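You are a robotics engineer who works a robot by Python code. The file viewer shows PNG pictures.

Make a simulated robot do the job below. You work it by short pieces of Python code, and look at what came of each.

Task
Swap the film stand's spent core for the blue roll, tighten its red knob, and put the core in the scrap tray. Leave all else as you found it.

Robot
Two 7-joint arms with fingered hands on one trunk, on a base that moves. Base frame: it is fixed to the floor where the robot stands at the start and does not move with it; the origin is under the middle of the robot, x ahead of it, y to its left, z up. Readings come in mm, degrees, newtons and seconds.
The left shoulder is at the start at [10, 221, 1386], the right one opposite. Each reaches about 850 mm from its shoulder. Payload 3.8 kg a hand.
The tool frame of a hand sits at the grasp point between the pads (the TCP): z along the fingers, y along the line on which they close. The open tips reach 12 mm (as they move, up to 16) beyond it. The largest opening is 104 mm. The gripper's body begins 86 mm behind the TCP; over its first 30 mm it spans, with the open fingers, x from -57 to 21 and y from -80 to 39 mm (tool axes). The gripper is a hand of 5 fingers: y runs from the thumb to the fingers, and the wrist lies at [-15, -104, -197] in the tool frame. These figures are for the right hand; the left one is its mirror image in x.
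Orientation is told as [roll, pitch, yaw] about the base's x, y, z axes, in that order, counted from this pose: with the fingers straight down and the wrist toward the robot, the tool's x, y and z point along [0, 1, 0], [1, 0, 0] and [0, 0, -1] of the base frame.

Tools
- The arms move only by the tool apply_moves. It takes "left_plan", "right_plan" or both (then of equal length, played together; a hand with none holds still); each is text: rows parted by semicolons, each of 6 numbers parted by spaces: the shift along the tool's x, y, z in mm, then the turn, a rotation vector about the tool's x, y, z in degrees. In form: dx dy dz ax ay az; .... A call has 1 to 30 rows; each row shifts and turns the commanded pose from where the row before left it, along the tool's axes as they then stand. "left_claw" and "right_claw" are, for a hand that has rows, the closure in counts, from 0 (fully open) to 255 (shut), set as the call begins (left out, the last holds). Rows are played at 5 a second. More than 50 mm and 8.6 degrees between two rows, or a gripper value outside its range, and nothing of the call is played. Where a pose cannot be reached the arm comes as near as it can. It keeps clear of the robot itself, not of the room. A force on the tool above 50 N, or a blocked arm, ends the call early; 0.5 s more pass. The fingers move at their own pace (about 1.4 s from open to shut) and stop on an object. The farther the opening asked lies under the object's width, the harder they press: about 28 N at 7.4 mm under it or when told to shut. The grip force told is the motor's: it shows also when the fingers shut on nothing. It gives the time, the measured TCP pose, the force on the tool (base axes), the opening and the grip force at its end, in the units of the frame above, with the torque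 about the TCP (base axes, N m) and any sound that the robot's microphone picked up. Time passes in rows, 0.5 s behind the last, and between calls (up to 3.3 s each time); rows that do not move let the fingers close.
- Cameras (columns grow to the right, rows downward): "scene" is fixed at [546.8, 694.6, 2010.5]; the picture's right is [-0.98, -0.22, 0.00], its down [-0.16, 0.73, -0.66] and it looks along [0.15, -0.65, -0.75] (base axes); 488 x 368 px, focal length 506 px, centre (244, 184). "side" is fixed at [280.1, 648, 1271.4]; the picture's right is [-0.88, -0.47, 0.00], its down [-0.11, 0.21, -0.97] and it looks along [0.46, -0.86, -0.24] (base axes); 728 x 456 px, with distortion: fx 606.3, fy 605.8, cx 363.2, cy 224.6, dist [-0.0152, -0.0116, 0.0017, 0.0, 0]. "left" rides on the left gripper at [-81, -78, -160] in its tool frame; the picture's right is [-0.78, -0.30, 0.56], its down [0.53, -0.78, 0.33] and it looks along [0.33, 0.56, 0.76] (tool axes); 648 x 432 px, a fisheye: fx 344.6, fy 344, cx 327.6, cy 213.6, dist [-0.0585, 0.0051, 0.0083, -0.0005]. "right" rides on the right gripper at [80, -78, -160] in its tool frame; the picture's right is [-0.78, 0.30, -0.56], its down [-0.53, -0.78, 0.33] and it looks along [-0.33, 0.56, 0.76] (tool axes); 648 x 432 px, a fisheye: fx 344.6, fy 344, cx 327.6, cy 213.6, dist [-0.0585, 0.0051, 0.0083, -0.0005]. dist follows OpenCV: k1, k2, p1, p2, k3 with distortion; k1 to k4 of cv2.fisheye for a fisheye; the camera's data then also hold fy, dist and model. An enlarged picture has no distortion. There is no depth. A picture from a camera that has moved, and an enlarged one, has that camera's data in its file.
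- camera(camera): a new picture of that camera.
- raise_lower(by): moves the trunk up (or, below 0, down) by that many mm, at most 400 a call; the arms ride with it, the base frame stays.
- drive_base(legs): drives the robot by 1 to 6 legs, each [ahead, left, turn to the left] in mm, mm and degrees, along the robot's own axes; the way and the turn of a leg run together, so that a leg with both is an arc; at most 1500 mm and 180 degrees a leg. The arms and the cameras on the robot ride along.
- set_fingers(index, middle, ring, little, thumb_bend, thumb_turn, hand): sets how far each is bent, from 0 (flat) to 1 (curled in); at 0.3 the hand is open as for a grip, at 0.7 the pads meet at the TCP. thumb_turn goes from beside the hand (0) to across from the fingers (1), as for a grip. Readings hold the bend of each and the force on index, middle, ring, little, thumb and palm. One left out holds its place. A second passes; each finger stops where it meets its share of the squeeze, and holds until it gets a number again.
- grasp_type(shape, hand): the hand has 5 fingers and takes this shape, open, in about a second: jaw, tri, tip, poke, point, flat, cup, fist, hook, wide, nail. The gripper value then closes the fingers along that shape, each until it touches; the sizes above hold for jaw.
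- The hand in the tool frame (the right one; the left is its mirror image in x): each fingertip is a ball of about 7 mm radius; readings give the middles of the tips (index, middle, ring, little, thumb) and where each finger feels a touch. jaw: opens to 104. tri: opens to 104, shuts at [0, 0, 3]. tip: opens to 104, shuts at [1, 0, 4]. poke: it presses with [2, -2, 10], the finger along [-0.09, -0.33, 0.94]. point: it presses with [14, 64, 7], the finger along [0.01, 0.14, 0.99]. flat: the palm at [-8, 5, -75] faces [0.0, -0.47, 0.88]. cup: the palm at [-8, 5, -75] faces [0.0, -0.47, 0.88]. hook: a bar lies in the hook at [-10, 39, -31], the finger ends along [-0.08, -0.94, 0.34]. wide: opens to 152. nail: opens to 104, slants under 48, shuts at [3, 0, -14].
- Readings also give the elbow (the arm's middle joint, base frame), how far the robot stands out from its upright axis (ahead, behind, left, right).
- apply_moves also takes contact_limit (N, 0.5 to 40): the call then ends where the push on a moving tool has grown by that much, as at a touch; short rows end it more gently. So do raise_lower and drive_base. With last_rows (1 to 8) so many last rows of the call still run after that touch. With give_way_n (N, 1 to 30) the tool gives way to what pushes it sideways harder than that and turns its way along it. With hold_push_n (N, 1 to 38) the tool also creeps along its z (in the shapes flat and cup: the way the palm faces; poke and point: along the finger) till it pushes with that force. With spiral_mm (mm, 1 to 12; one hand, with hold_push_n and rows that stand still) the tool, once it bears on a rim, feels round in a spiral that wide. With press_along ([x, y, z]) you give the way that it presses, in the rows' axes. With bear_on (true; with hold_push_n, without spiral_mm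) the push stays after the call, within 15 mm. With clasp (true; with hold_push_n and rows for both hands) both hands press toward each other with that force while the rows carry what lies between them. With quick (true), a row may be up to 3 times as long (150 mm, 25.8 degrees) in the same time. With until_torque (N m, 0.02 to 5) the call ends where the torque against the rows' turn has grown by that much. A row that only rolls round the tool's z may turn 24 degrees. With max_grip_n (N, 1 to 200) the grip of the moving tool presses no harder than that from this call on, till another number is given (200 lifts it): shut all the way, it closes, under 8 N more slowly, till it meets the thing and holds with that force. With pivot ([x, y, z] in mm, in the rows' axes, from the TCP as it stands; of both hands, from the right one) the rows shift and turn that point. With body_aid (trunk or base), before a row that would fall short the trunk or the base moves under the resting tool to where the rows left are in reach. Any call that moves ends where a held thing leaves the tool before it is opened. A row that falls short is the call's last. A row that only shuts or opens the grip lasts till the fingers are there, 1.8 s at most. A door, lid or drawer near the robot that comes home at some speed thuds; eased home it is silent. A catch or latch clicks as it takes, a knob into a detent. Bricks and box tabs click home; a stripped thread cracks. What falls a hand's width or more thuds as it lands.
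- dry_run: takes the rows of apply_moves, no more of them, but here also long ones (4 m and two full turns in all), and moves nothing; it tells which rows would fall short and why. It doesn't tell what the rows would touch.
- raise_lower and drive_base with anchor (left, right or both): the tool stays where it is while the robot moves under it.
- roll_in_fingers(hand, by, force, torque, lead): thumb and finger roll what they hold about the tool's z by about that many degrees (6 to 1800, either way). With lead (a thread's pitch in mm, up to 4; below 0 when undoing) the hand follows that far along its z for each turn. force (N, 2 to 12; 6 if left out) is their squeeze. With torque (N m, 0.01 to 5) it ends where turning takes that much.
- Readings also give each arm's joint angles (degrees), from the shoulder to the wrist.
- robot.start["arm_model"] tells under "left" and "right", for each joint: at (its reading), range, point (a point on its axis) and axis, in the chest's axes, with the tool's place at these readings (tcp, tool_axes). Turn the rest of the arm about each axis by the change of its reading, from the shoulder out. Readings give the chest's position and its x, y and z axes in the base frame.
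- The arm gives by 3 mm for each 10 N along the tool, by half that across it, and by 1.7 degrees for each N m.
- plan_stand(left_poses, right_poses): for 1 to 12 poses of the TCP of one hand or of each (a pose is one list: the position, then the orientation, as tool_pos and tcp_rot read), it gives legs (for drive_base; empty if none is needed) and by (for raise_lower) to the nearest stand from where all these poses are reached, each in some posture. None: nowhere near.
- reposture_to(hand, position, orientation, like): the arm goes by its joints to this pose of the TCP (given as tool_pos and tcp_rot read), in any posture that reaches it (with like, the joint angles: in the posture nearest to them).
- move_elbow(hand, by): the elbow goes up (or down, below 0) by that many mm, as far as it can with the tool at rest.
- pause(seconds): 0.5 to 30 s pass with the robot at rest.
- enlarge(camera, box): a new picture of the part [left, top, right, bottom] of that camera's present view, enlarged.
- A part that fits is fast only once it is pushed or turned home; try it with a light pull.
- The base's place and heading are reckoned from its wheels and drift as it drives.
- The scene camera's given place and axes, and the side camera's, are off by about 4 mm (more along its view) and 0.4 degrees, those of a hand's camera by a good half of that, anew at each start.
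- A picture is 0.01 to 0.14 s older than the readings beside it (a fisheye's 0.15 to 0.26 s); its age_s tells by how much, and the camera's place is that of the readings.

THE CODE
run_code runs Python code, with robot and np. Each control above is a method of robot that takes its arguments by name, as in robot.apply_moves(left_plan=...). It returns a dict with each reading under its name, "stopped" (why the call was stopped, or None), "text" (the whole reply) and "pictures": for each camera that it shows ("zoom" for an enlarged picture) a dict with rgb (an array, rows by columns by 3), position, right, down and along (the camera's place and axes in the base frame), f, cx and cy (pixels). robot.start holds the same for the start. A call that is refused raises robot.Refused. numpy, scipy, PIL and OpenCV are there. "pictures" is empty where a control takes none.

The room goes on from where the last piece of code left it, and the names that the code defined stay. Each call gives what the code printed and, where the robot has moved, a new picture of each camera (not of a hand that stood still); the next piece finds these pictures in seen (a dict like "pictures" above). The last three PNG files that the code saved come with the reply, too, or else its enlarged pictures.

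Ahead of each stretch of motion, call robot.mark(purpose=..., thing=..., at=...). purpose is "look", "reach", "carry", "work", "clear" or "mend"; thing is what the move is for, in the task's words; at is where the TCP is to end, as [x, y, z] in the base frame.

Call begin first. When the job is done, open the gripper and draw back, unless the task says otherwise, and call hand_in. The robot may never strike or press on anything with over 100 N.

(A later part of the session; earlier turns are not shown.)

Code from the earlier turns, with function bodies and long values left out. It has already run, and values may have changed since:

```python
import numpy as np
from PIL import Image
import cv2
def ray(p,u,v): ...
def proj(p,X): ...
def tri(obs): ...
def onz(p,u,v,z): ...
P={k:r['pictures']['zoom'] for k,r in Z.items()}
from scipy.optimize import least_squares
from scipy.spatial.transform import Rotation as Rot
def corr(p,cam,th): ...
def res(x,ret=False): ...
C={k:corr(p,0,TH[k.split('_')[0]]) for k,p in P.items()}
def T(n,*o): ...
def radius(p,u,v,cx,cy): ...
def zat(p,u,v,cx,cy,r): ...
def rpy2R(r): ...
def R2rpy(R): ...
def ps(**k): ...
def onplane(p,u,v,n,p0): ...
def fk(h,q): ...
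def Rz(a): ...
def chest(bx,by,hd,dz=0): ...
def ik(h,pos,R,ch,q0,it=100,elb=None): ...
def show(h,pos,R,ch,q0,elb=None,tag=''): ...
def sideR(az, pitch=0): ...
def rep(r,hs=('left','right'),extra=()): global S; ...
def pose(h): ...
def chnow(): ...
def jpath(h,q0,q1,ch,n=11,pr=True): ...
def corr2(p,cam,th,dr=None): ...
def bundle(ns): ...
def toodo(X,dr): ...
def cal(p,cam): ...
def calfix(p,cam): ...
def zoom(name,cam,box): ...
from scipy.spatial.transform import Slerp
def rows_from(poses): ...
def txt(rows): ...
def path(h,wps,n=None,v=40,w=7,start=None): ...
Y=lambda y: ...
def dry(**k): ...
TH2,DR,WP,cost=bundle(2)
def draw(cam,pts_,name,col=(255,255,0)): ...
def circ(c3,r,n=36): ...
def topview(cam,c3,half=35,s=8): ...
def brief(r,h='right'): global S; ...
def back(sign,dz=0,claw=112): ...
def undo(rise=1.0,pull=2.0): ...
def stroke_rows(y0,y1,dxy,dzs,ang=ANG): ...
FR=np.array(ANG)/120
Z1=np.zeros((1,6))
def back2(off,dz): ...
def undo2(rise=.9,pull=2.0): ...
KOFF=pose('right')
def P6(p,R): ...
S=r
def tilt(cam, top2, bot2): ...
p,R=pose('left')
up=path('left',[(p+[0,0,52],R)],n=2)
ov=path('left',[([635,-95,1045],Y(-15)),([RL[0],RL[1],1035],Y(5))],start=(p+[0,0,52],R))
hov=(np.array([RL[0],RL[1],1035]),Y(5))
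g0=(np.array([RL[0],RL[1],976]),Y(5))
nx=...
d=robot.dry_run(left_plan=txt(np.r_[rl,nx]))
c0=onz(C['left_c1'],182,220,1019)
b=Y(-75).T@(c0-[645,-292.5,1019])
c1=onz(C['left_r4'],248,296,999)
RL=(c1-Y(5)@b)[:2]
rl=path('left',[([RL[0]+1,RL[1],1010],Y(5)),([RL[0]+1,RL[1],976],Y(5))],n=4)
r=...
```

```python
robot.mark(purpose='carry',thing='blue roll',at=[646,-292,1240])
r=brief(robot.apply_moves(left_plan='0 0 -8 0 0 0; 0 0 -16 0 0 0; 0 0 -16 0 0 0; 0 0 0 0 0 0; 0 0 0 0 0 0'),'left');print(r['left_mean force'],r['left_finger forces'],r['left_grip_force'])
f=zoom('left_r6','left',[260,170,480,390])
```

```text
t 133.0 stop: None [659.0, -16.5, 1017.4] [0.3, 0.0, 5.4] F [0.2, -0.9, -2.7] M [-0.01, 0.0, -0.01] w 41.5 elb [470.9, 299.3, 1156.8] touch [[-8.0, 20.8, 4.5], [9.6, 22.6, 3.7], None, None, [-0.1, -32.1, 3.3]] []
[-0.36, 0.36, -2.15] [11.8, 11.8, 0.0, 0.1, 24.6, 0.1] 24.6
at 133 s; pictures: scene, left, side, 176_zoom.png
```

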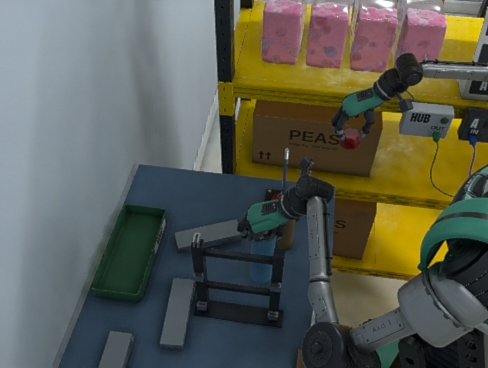

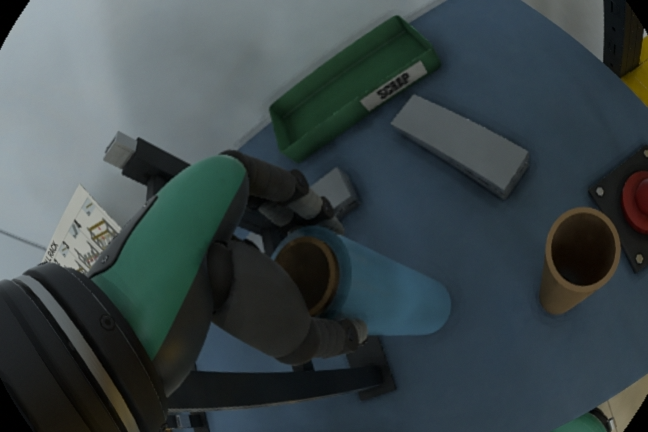

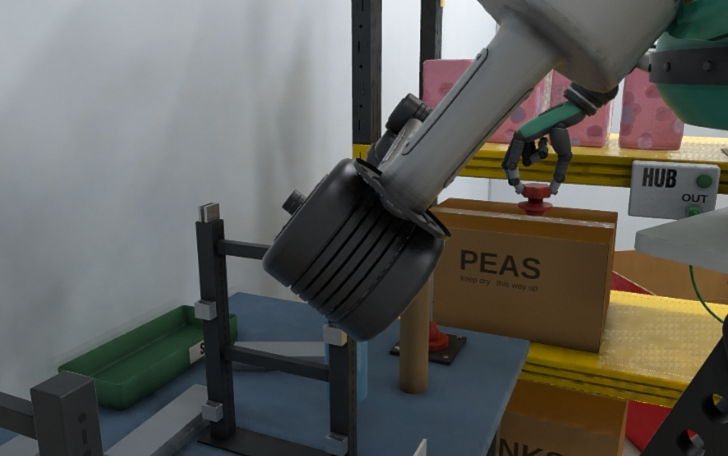

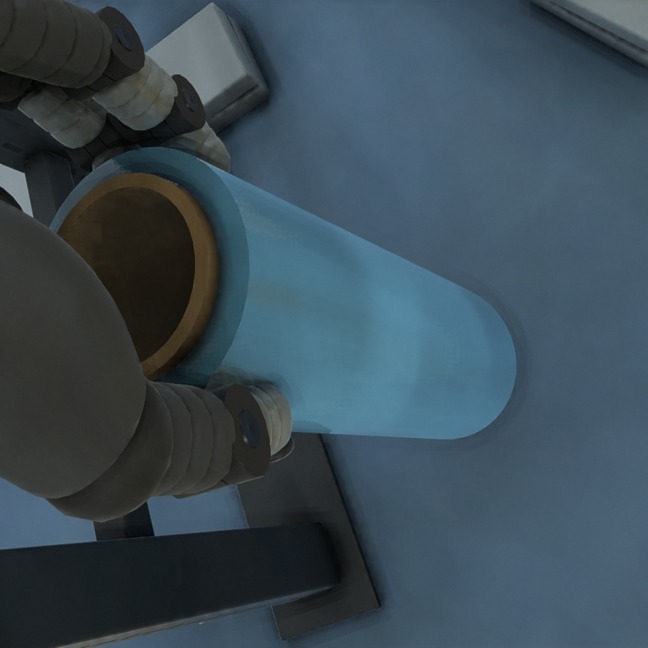

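```python
rl=np.r_[path('left',[([660,-20,1100],Y(1)),([662,-65,1215],Y(-25)),([654,-190,1248],Y(-55)),([647.4,-295.8,1236],Y(-70))],v=36),Z1,Z1];print(len(rl))
d=robot.dry_run(left_plan=txt(rl));print(d['text'])
assert 'every row is in reach' in d['text']
r=brief(robot.apply_moves(left_plan=txt(rl)),'left');print(r['left_mean force'],r['left_finger forces'],r['right_grip_force'])
g=zoom('side_r7','side',[380,70,490,270]);f=zoom('left_r7','left',[260,170,500,390]);e=zoom('right_r7','right',[260,0,460,200])
```

```text
17
every row is in reach
left fingertips at the last pose, as now bent (base frame): [[646.0, -323.0, 1232.0], [665.0, -319.0, 1233.0], [669.0, -282.0, 1301.0], [680.0, -277.0, 1307.0], [635.0, -262.0, 1233.0]]
t 137.4 stop: None [648.0, -295.6, 1234.7] [-0.5, 0.0, -70.1] F [0.2, 0.3, -2.0] M [-0.02, 0.04, 0.01] w 41.3 elb [535.7, 97.6, 1308.0] touch [[-7.1, 21.4, 3.7], [7.8, 22.7, 3.9], None, None, [0.1, -32.4, 2.1]] []
[-0.25, -0.12, -2.08] [14.3, 13.6, 0.1, 0.0, 25.0, 0.1] 20.2
at 137 s; pictures: scene, left, side, 180_zoom.png, 181_zoom.png, 182_zoom.png
```

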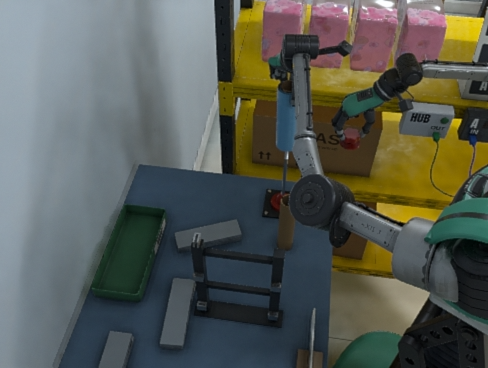

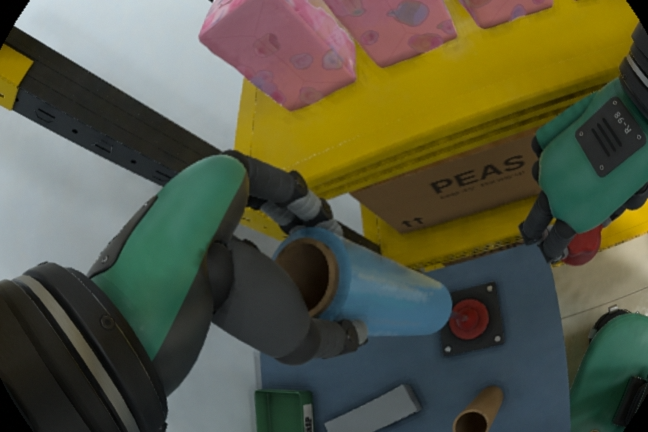

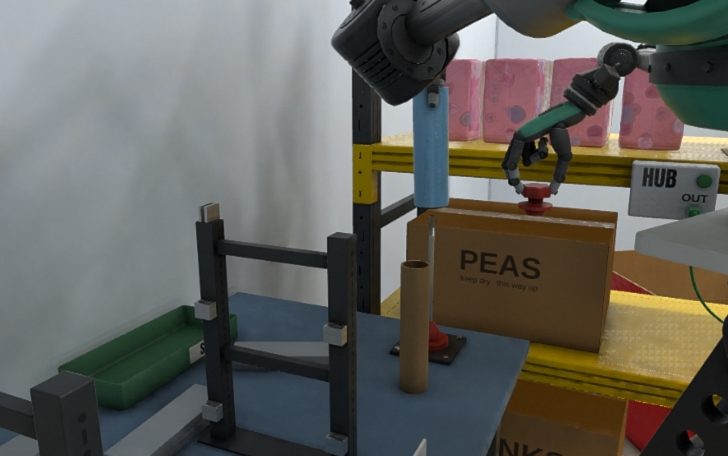

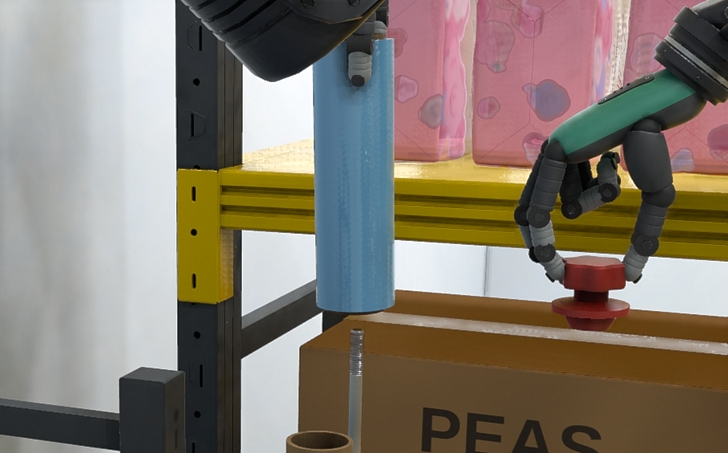

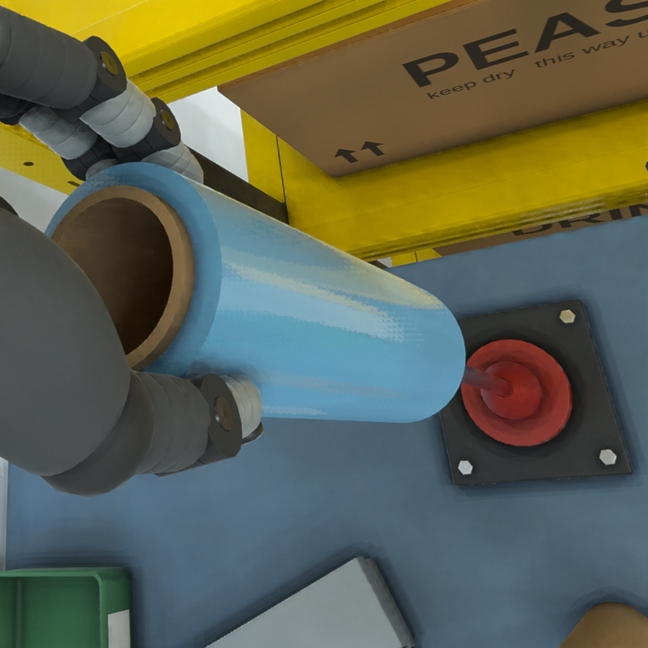

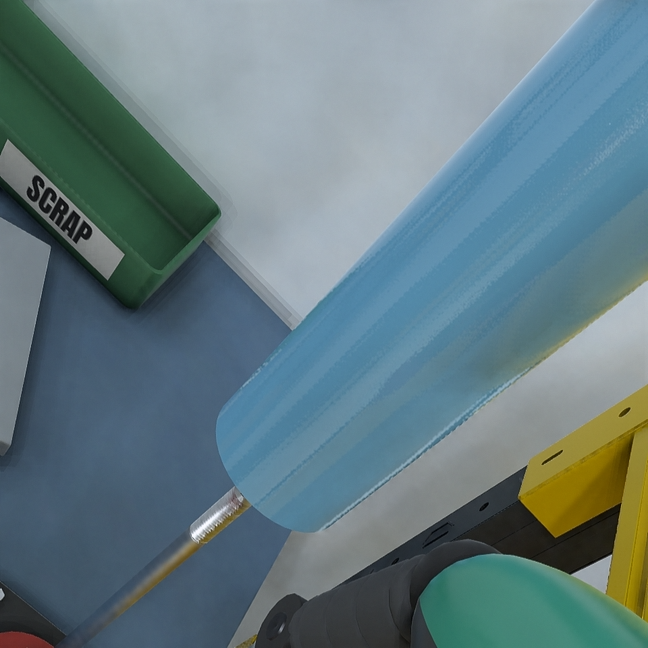

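```python
robot.mark(purpose='carry',thing='blue roll',at=[647,-295.5,996])
rl=np.r_[path('left',[([647.3,-295.8,1205],Y(-71))],n=2),path('left',[([646.8,-295.5,1026],Y(-75))],n=7,start=(np.array([647.3,-295.8,1205]),Y(-71)))]
r=brief(robot.apply_moves(left_plan=txt(rl)),'left')
g=zoom('side_r8','side',[380,200,490,370]);f=zoom('left_r8','left',[260,170,500,390]);e=zoom('right_r8','right',[180,110,380,290])
if r['stopped'] is None and np.linalg.norm(np.array(r['left_ft_force'])-[0,0,-2.1])<2.5:
    r=brief(robot.apply_moves(left_plan=txt([[0,0,5,0,0,0]]*4+[[0,0,3,0,0,0]]*6),contact_limit=6),'left')
    g=zoom('side_r8','side',[380,200,490,370]);f=zoom('left_r8','left',[260,170,500,390]);e=zoom('right_r8','right',[180,110,380,290])
```

```text
t 139.6 stop: None [647.6, -296.1, 1027.9] [0.5, 0.0, -75.0] F [0.7, -0.4, -2.0] M [0.0, -0.01, 0.02] w 40.5 elb [502.7, 112.5, 1225.7] touch [[-7.8, 20.4, 3.6], [7.9, 23.2, 3.0], None, None, [0.2, -32.1, 3.4]] []
t 142.2 stop: stopped in row 10 (left hand): the force on the tool changed by as much as was asked; the commanded pose now lies on the row's line, as far along as the tool got [645.6, -295.6, 997.1] [0.5, 0.0, -75.0] F [-0.4, 0.8, -1.3] M [0.0, 0.04, -0.02] w 40.5 elb [501.4, 107.1, 1229.2] touch [[-8.3, 20.0, 3.8], [7.8, 22.9, 3.1], None, None, [0.0, -31.7, 2.7]] []
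at 142 s; pictures: scene, left, side, 189_zoom.png, 190_zoom.png, 191_zoom.png
```

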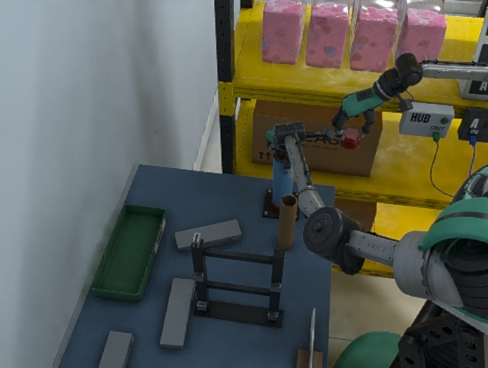

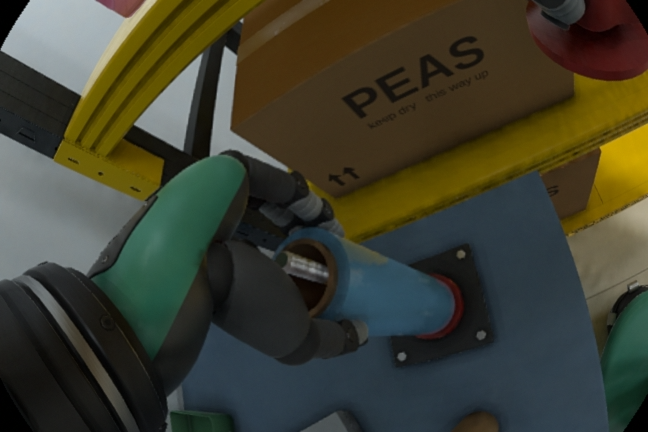

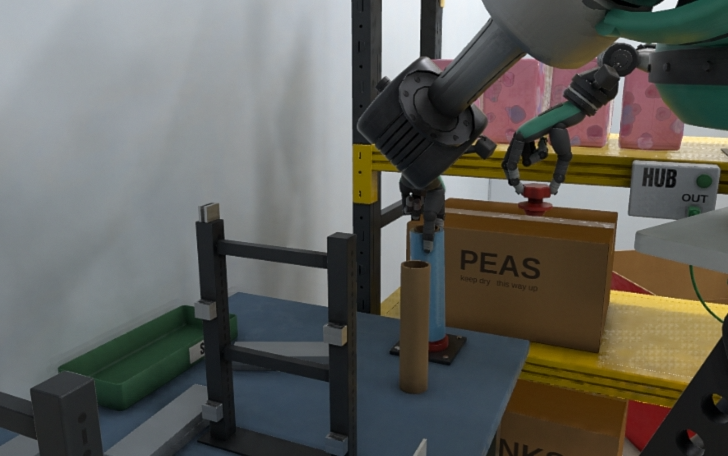

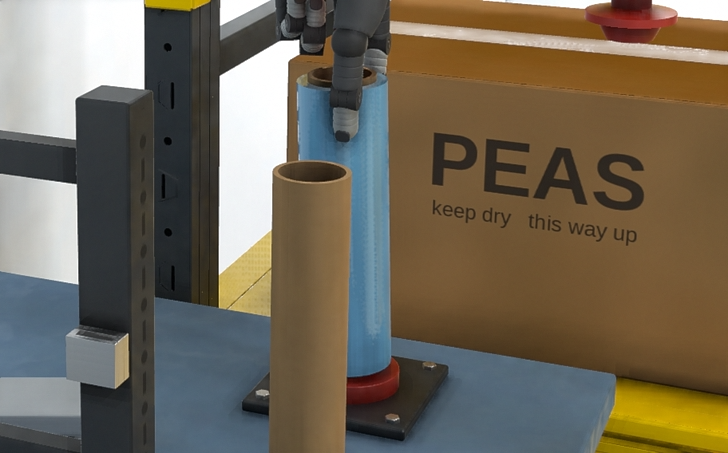

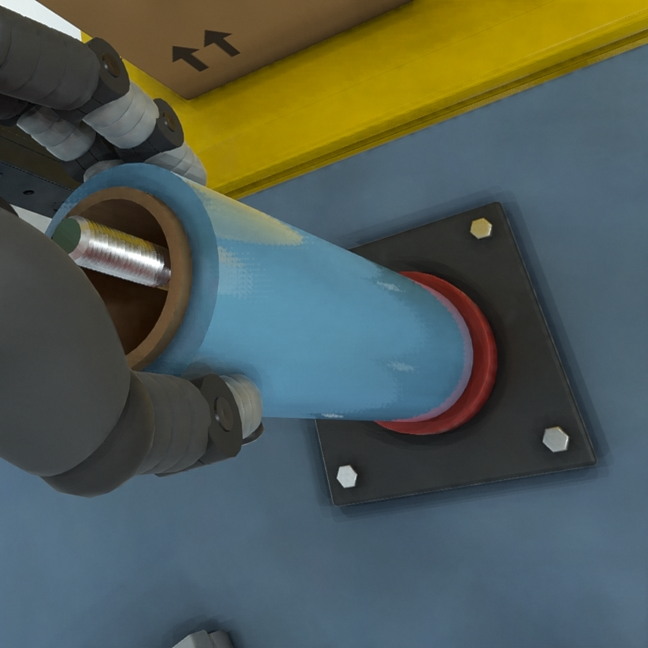

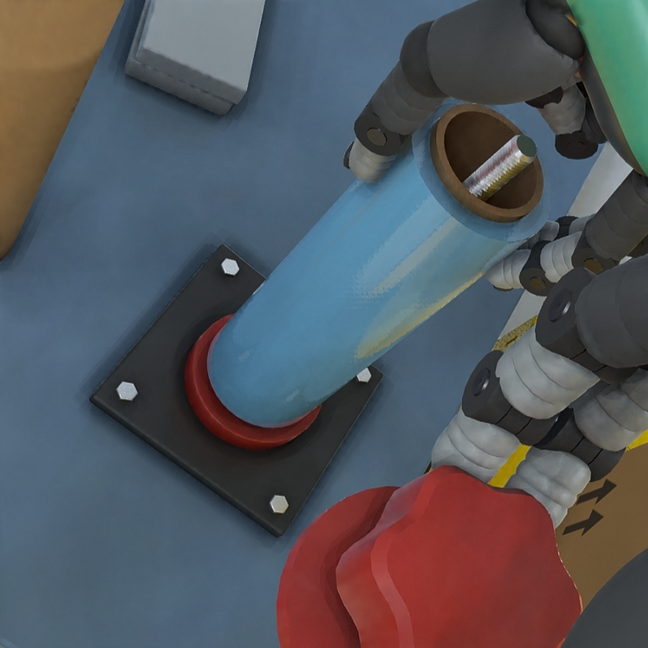

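```python
cf=corr2(P['left_far'],'left',TH2['left']);sd=corr2(P['side'],'side',TH2['side'])
print('2nd frame foot',onz(cf,560,352,802),'top',tri([(cf,447,348),(sd,62,382)]))
print('far frame?',onz(corr2(P['scene'],'scene',TH2['scene']),120,333,825))
ch=chnow();q=np.array(S['left_joint angles'])
def rob2w(v,st): return np.array([st[0],st[1],0])+Rz(st[2])@np.array(v,float)
stA=(192,53,-26.4)
for v,pt in (([580,300,1300],-25),([560,260,1290],-20),([600,330,1300],-30)):
    pw=rob2w(v,stA);Rw=rpy2R([0,pt,-26]);p0,Rr=pose('left');qq=q.copy()
    for s in np.linspace(0,1,12)[1:]:
        qq,e,W=ik('left',p0+(pw-p0)*s,Slerp([0,1],Rot.from_matrix([Rr,Rw]))(s).as_matrix(),ch,qq)
    f=lambda X:rob2w(Rz(26.4)@(X-[192,53,0]),(300,90,20))-[0,0,100]
    print(v,pw.round(),qq.round(),round(e,1),'elbow',W[3].round(),'side px',proj(calfix(P['side'],'side'),W[3]).round(),'later tcp',f(pw).round(),'elbow',f(W[3]).round(),'wrist',f(W[5]).round())
```

```text
2nd frame foot [579.2 445.5 802. ] top (array([ 576.3,  397.1, 1023. ]), [9.9, 76.9])
far frame? [969.8 222.  825. ]
[580, 300, 1300] [ 845.   64. 1300.] [ 45.  58. -27. 109.  40. -66.  34.] 0.0 elbow [ 527.  400. 1287.] side px [[177.  45.]] later tcp [ 742.  570. 1200.] elbow [ 280.  572. 1187.] wrist [ 570.  522. 1335.]
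[560, 260, 1290] [ 809.   37. 1290.] [ 48.  53. -29. 113.  39. -75.  37.] 0.0 elbow [ 536.  380. 1281.] side px [[191.  58.]] later tcp [ 737.  526. 1190.] elbow [ 300.  565. 1181.] wrist [ 577.  482. 1340.]
[600, 330, 1300] [ 876.   82. 1300.] [ 42.  60. -25. 106.  39. -56.  33.] 0.0 elbow [ 520.  410. 1287.] side px [[173.  43.]] later tcp [ 751.  605. 1200.] elbow [ 267.  574. 1187.] wrist [ 568.  553. 1319.]
at 142 s; pictures: none, as the robot has not moved
```

```python
p,R=pose('left');pw=rob2w([570,235,1290],stA)
up=path('left',[(p+[0,0,66],R)],n=2)
ov=path('left',[([700,-190,1180],rpy2R([0,-8,-55])),(pw,rpy2R([0,-22,-26]))],start=(p+[0,0,66],R))
rl=np.r_[Z1,up,ov];n=len(rl)
rr=path('right',[([KOFF[0][0],KOFF[0][1],1094],KOFF[1])],n=8)
N=max(n,8+len(rr))+2
rl=np.r_[rl,np.zeros((N-n,6))];rr=np.r_[np.zeros((8,6)),rr];rr=np.r_[rr,np.zeros((N-len(rr),6))];print(n,N)
d=robot.dry_run(left_plan=txt(rl),right_plan=txt(rr));print(d['text'])
assert 'every row is in reach' in d['text']
robot.mark(purpose='carry',thing='red knob',at=[644,-293,1094])
r=rep(robot.apply_moves(left_plan=txt(rl),right_plan=txt(rr),left_claw=35))
g=zoom('side_k9','side',[400,165,465,250]);e=zoom('right_k9','right',[205,215,365,375]);s_=zoom('scene_k9','scene',[255,110,320,185])
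```

```text
15 18
every row is in reach
left fingertips at the last pose, as now bent (base frame): [[827.0, -8.0, 1294.0], [837.0, 7.0, 1296.0], [795.0, 45.0, 1348.0], [797.0, 58.0, 1352.0], [780.0, 25.0, 1272.0]]
right fingertips at the last pose, as now bent (base frame): [[660.0, -273.0, 1090.0], [669.0, -288.0, 1090.0], [653.0, -317.0, 1160.0], [658.0, -328.0, 1164.0], [622.0, -306.0, 1091.0]]
t 148.0 stopped: None | base [192.2, 53.4, -26.4] chest [163.2, 66.7, 1386.8]
  left {'tool_pos': [810.4, 12.2, 1287.1], 'tcp_rot': [-0.3, -21.9, -26.0], 'ft_force': [-0.7, -0.6, 0.0], 'moment': [0.03, -0.03, 0.03], 'width': 86.7, 'grip_force': 0.1, 'joint angles': [48.2, 48.6, -30.7, 111.8, 33.8, -75.3, 38.1], 'elbow': [541.5, 358.4, 1271.2]}
  right {'tool_pos': [642.3, -293.5, 1094.9], 'tcp_rot': [0.1, -0.3, 31.2], 'ft_force': [-0.7, 0.3, 0.0], 'moment': [-0.03, 0.0, 0.0], 'width': 31.6, 'grip_force': 19.2, 'joint angles': [51.4, 31.2, -45.9, 79.4, 70.2, -68.6, -27.6], 'elbow': [236.0, -365.8, 1237.9]}
  + left_mean force [0.13, -0.11, -0.18]
  + right_mean force [0.05, 0.06, -0.57]
  + right_touch [[5.9, 20.7, 4.1], [-8.1, 19.3, 3.6], None, None, [-1.2, -21.2, 3.7]]
  + left joints allow a turn about the tool's z of [200.0, -60.0]
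  + right joints allow a turn about the tool's z of [130.0, -60.0]
  + stops so far 1
at 148 s; pictures: scene, right, left, side, 195_zoom.png, 196_zoom.png, 197_zoom.png
```

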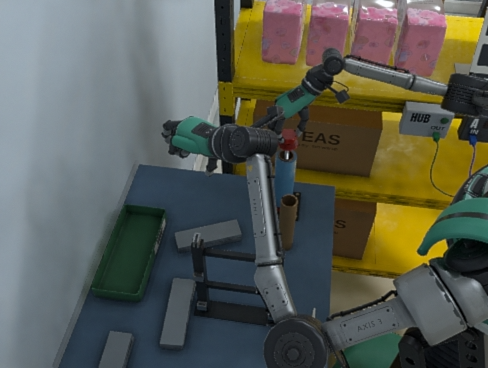

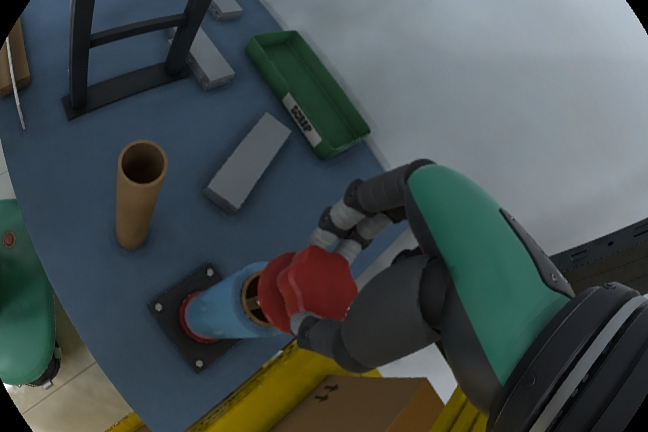

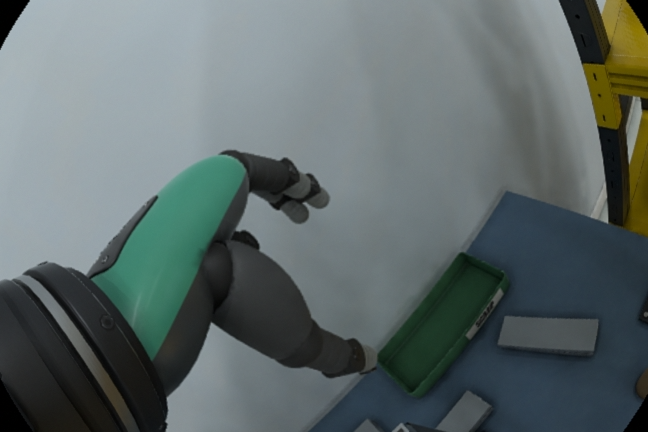

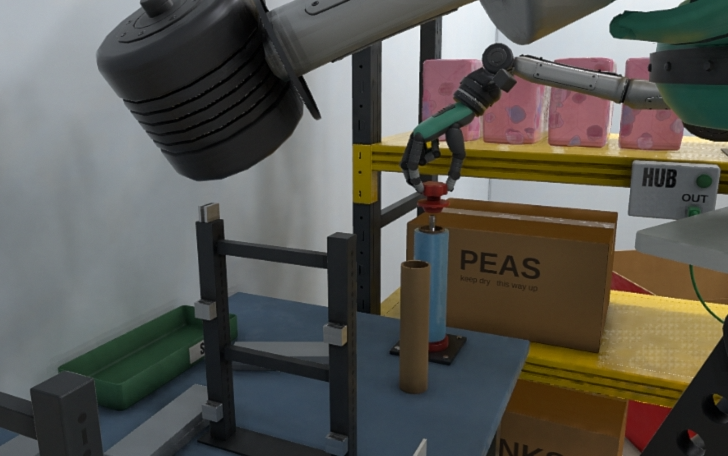

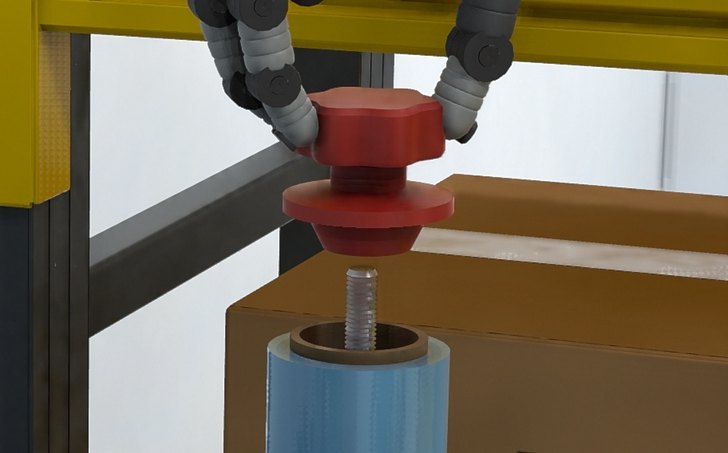

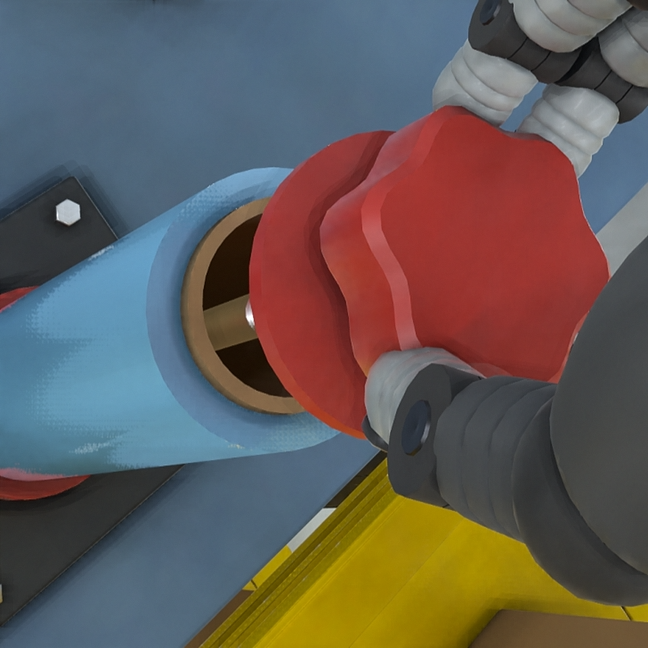

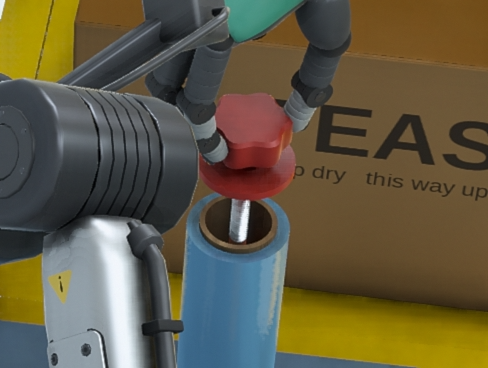

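```python
e=C['right_k9'];g=C['side_k9']
def fitc(cam,uv,z):
    X=np.array([onz(cam,u,v,z)[:2] for u,v in uv]);s=least_squares(lambda c:np.linalg.norm(X-c[:2],axis=1)-c[2],[*X.mean(0),25]);return s.x.round(2),np.abs(s.fun).max().round(2)
im=cv2.resize(e['rgb'][100:460,160:420],None,fx=2.5,fy=2.5,interpolation=cv2.INTER_CUBIC)
for u in range(180,420,20): cv2.line(im,(int((u-160)*2.5),0),(int((u-160)*2.5),8),(255,255,0),1);cv2.putText(im,str(u),(int((u-160)*2.5)-12,20),0,.35,(255,255,0))
for v in range(120,460,20): cv2.line(im,(0,int((v-100)*2.5)),(8,int((v-100)*2.5)),(255,255,0),1);cv2.putText(im,str(v),(10,int((v-100)*2.5)+4),0,.35,(255,255,0))
Image.fromarray(im).save('a.png')
rgb=e['rgb'].astype(int);red=(rgb[...,0]>1.9*rgb[...,1])&(rgb[...,0]>70)&(rgb[...,0]>1.7*rgb[...,2])
uv=[(np.argmax(np.convolve(red[v,235:],np.ones(8),'valid')==8)+235-.5,v) for v in list(range(140,290,15))+list(range(345,435,12))]
print(uv)
zf=zat(g,369,229,644,-293,27);print('flange bottom z',zf,'cone bottom',zat(g,368,256,644,-293,14),'stud top',zat(g,361,272,645.5,-292.5,4))
for z in (zf,zf+2):print(z,fitc(e,uv,z))
```

```text
[(np.float64(341.5), 140), (np.float64(314.5), 155), (np.float64(296.5), 170), (np.float64(280.5), 185), (np.float64(269.5), 200), (np.float64(260.5), 215), (np.float64(255.5), 230), (np.float64(251.5), 245), (np.float64(249.5), 260), (np.float64(248.5), 275), (np.float64(260.5), 345), (np.float64(265.5), 357), (np.float64(272.5), 369), (np.float64(279.5), 381), (np.float64(288.5), 393), (np.float64(301.5), 405), (np.float64(316.5), 417), (np.float64(337.5), 429)]
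flange bottom z 1059.9 cone bottom 1048.5 stud top 1041.0
1059.9 (array([ 645.1 , -295.85,   26.89]), np.float64(0.44))
1061.9 (array([ 644.  , -295.51,   26.62]), np.float64(0.43))
at 148 s; pictures: a.png
```

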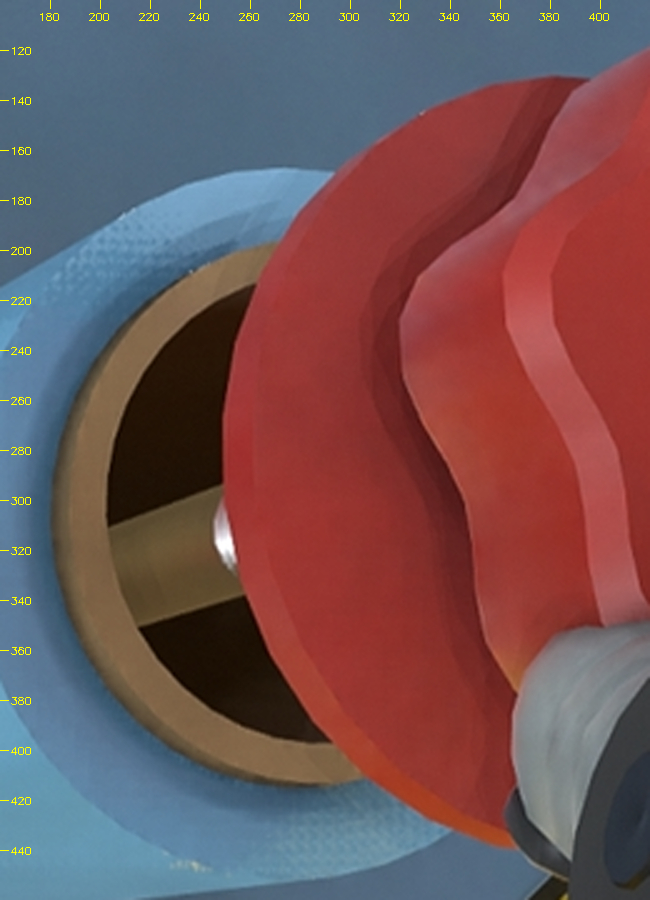

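```python
def lat(cam,pairs):
    o=cam['position'];ns=[]
    for a,b in pairs:
        d=ray(cam,*a)[1];d2=ray(cam,*b)[1];h=d[:2]/np.linalg.norm(d[:2])+d2[:2]/np.linalg.norm(d2[:2]);h/=np.linalg.norm(h);ns.append([-h[1],h[0]])
    n=np.mean(ns,0);return n,o[:2]
n1,o1=lat(e,[((203,310.5),(216,350.5)),((248,294),(257,338))])
off1=(np.array([645.1,-295.85])-o1)@n1
n2,o2=lat(g,[((346,280),(376,280))]);n3,_=lat(g,[((283,208),(455,208)),((324,248),(412,248))])
off2=(np.array([645.5,-292.5])-o2)@n2-(np.array([645.5,-292.5])-o2)@n3
print(n1,off1,n2,off2)
err=np.linalg.solve(np.array([n1,n2]),[off1,off2]);print('knob minus rod',err)
print('knob tilt side',tilt(g,[(331,172),(406,172)],[(324,248),(412,248)]))
```

```text
[0.27694736 0.96088506] -2.1834676747856525 [0.93564038 0.35295478] -1.9376250426278034
knob minus rod [-1.3617611  -1.87986224]
knob tilt side (-0.9, array([ 0.93,  0.35, -0.02]))
at 148 s; pictures: none, as the robot has not moved
```

```python
robot.mark(purpose='work',thing='red knob',at=[644,-292,1060])
p,R=pose('right')
d0=R.T@np.array([1.5,1.7,-4])
rr=[list(d0)+[0,0,0]]+[[0,0,3,0,0,0]]*4+[[0,0,5,0,0,0]]*3+[[0,0,2.5,0,0,0]]*3
r=brief(robot.apply_moves(right_plan=txt(rr),contact_limit=4))
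g=zoom('side_k10','side',[400,165,465,250]);e=zoom('right_k10','right',[205,215,365,375])
```

```text
t 150.8 stop: stopped in row 11 (right hand): the force on the tool changed by as much as was asked; the commanded pose now lies on the row's line, as far along as the tool got [642.6, -292.7, 1060.0] [0.1, -0.2, 31.2] F [-5.4, 0.9, -0.8] M [-0.02, -0.04, 0.02] w 31.1 elb [232.8, -354.2, 1227.9] touch [[6.7, 20.0, 3.4], [-8.3, 19.4, 3.3], None, None, [-0.9, -20.4, 2.1]] []
at 151 s; pictures: scene, right, side, 200_zoom.png, 201_zoom.png
```

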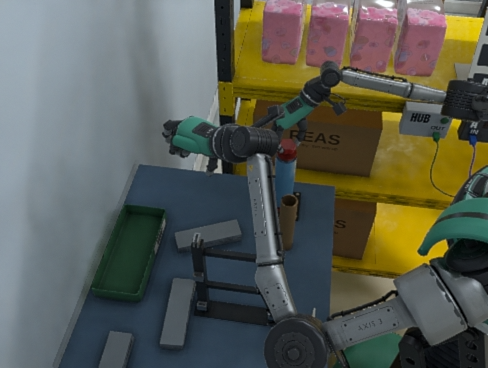

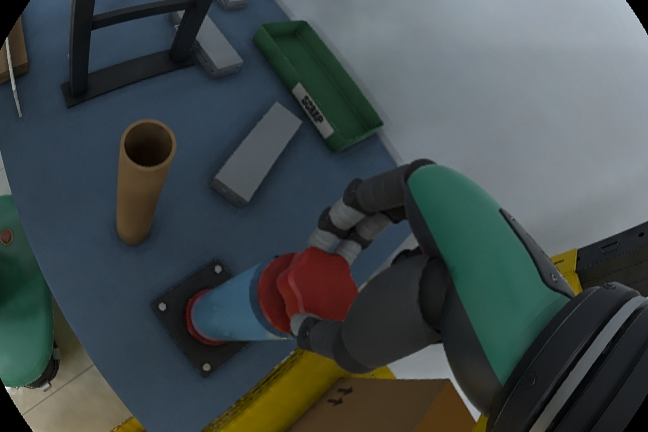

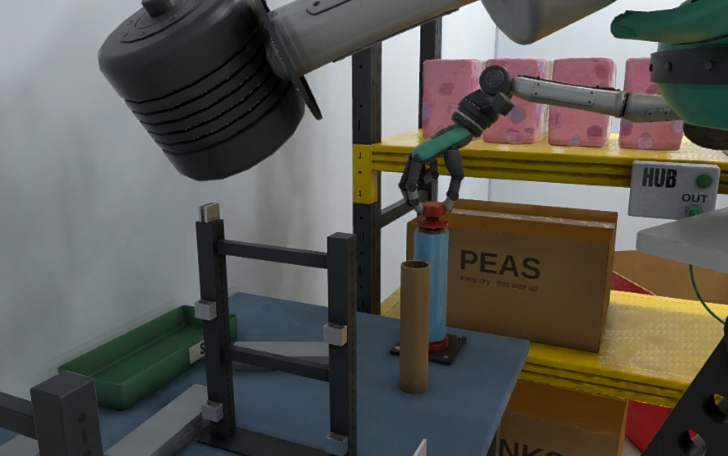

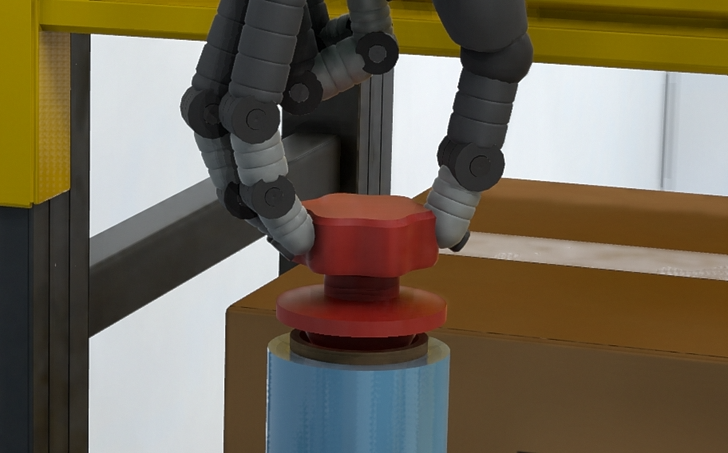

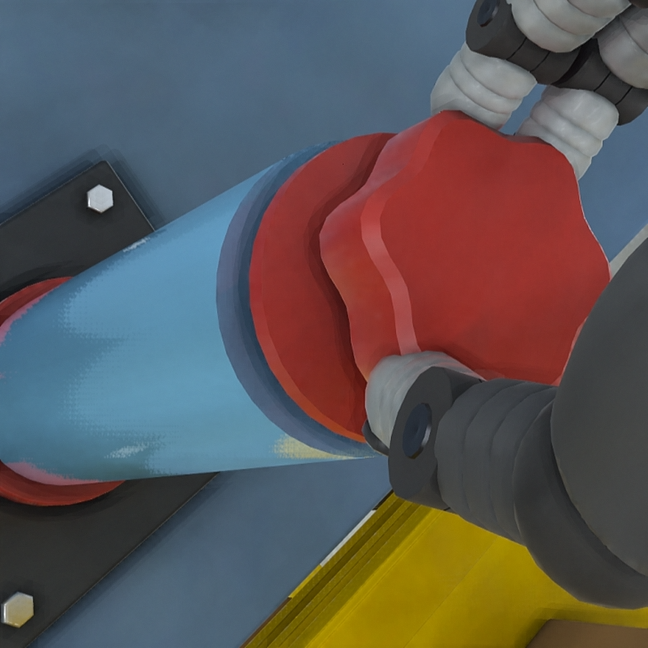

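```python
PUSH=np.array([.4,.4,.2,0,0,0,0])
def gap(name='side_g'):
    g=zoom(name,'side',[408,195,458,240]);rgb=g['rgb'].astype(int)
    u=int(proj(g,[645.5,-292.5,1025])[0,0]);col=rgb[:,u-10:u+10].mean(1);red=(col[:,0]>1.7*col[:,1])&(col[:,0]>35)
    return g,np.where(red)[0]
r=brief(robot.apply_moves(right_plan=txt(stroke_rows(31,-89,[-.8,.3],-FR*.67-PUSH*2.5)),until_torque=0.6))
g,rows_=gap();print(rows_.min(),rows_.max());e=zoom('right_k10','right',[205,215,365,375])
```

```text
t 152.7 stop: None [646.9, -293.2, 1058.1] [0.5, -0.4, -88.8] F [4.1, -2.2, 2.1] M [-0.08, -0.02, 0.04] w 30.3 elb [305.8, -250.8, 1205.6] touch [[6.2, 21.3, 4.4], [-5.5, 20.8, 3.9], None, None, [0.2, -19.8, 1.8]] []
69 363
at 153 s; pictures: scene, right, side, 204_zoom.png, 205_zoom.png
```

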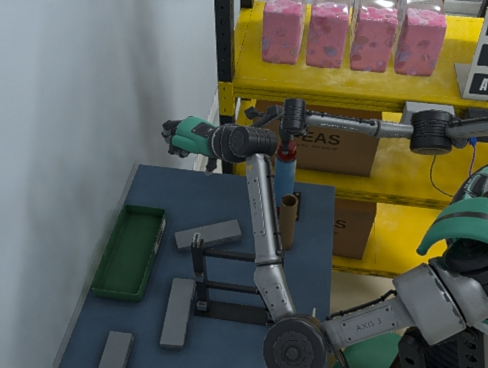

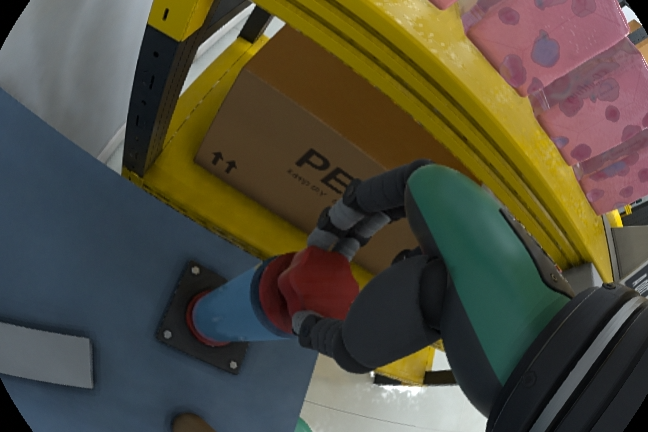

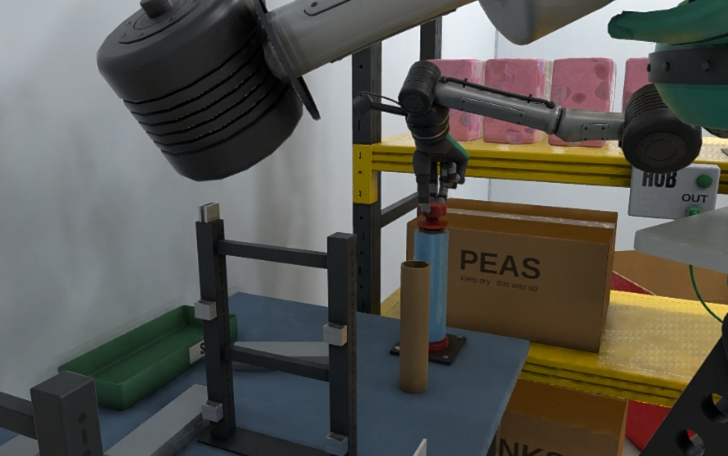

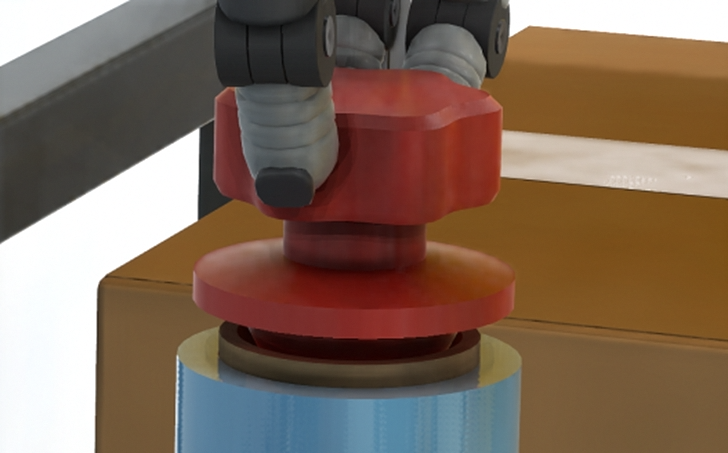

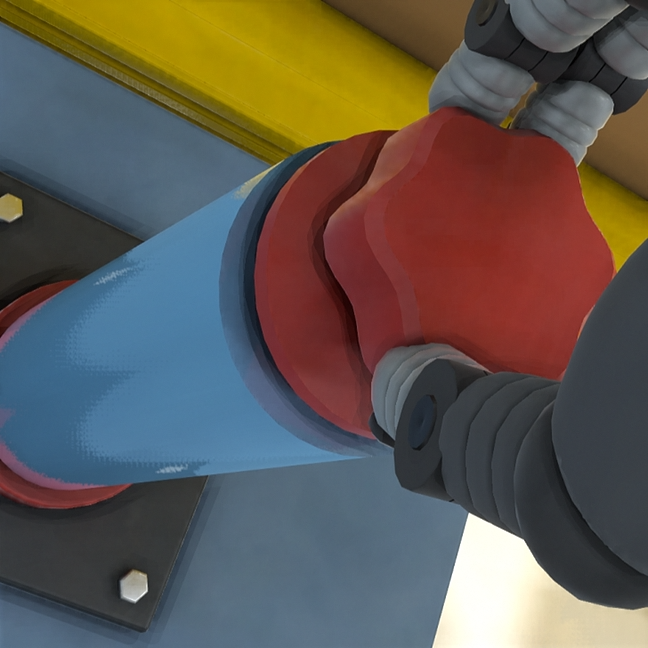

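```python
def flz(name='side_g'):
    g=zoom(name,'side',[408,195,458,240]);rgb=g['rgb'].astype(float)
    col=rgb[:,345:365].mean(1)[:,0];v0=325
    dv=col[v0:400]-col[v0+3:403];v=v0+np.argmax(dv*( (rgb[v0:400,345:365].mean(1)[:,0]>1.7*rgb[v0:400,345:365].mean(1)[:,1])))+1.5
    return v,zat(g,355,v,645.5,-292.5,27)
print('start seated z',zat(calfix(P['side_knob'],'side'),355,365,645.5,-292.5,27),'now',flz())
OF=np.array([2.,.3])
def back3(off,dz=2.5): return brief(robot.apply_moves(right_plan=txt(np.r_[Z1,stroke_rows(-89,31,off,FR*dz)]),right_claw=112))
def do3(tq=.6):
    return brief(robot.apply_moves(right_plan=txt(np.r_[Z1,stroke_rows(31,-89,OF,-FR*.67-PUSH*2.5)]),right_claw=255,until_torque=tq))
done=120;off=np.array([-1,-.8])
for i in range(3):
    r=back3(off);off=-OF
    if r['stopped']:break
    r=do3();done+=120;print('   ',done,flz())
    if r['stopped']:break
e=zoom('right_k10','right',[205,215,365,375])
```

```text
start seated z 1019.5 now (np.float64(338.5), 1025.0)
t 157.2 stop: None [644.1, -291.2, 1060.0] [-0.1, -0.3, 31.3] F [-0.3, 0.6, 0.4] M [0.0, -0.02, 0.02] w 58.7 elb [238.1, -358.3, 1223.4] touch None []
t 160.3 stop: None [646.3, -292.3, 1059.1] [0.8, -0.1, -88.8] F [3.2, -2.1, 3.2] M [0.0, 0.02, 0.04] w 29.4 elb [304.7, -251.3, 1205.5] touch [[7.6, 18.4, 4.4], [-7.5, 20.3, 2.4], None, None, [-2.9, -20.4, 2.7]] []
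    240 (np.float64(341.5), 1024.5)
t 164.2 stop: None [643.1, -292.6, 1059.2] [-0.3, -0.2, 31.0] F [0.6, -0.2, -0.9] M [-0.03, 0.0, -0.01] w 58.6 elb [232.7, -356.9, 1226.4] touch None []
t 167.3 stop: None [647.3, -293.7, 1058.7] [0.6, -0.2, -89.0] F [3.1, -1.5, 2.7] M [-0.04, 0.04, 0.05] w 30.4 elb [306.0, -250.5, 1206.6] touch [[7.2, 20.4, 3.0], [-8.8, 19.2, 3.6], None, None, [-0.8, -20.1, 2.6]] []
    360 (np.float64(344.5), 1023.9)
t 170.8 stop: None [643.3, -291.4, 1058.5] [-0.3, -0.3, 31.4] F [0.4, -0.2, 0.0] M [-0.03, 0.03, -0.06] w 57.9 elb [234.7, -353.2, 1227.1] touch None []
t 173.8 stop: None [646.9, -292.5, 1056.3] [0.7, -0.4, -88.9] F [2.4, -1.3, 4.3] M [-0.02, 0.02, 0.04] w 30.5 elb [306.4, -253.5, 1203.2] touch [[6.4, 19.4, 4.1], [-8.3, 20.2, 3.8], None, None, [-1.5, -19.8, 3.2]] []
    480 (np.float64(346.5), 1023.6)
at 174 s; pictures: scene, left, side, 213_zoom.png, 216_zoom.png, 217_zoom.png
```

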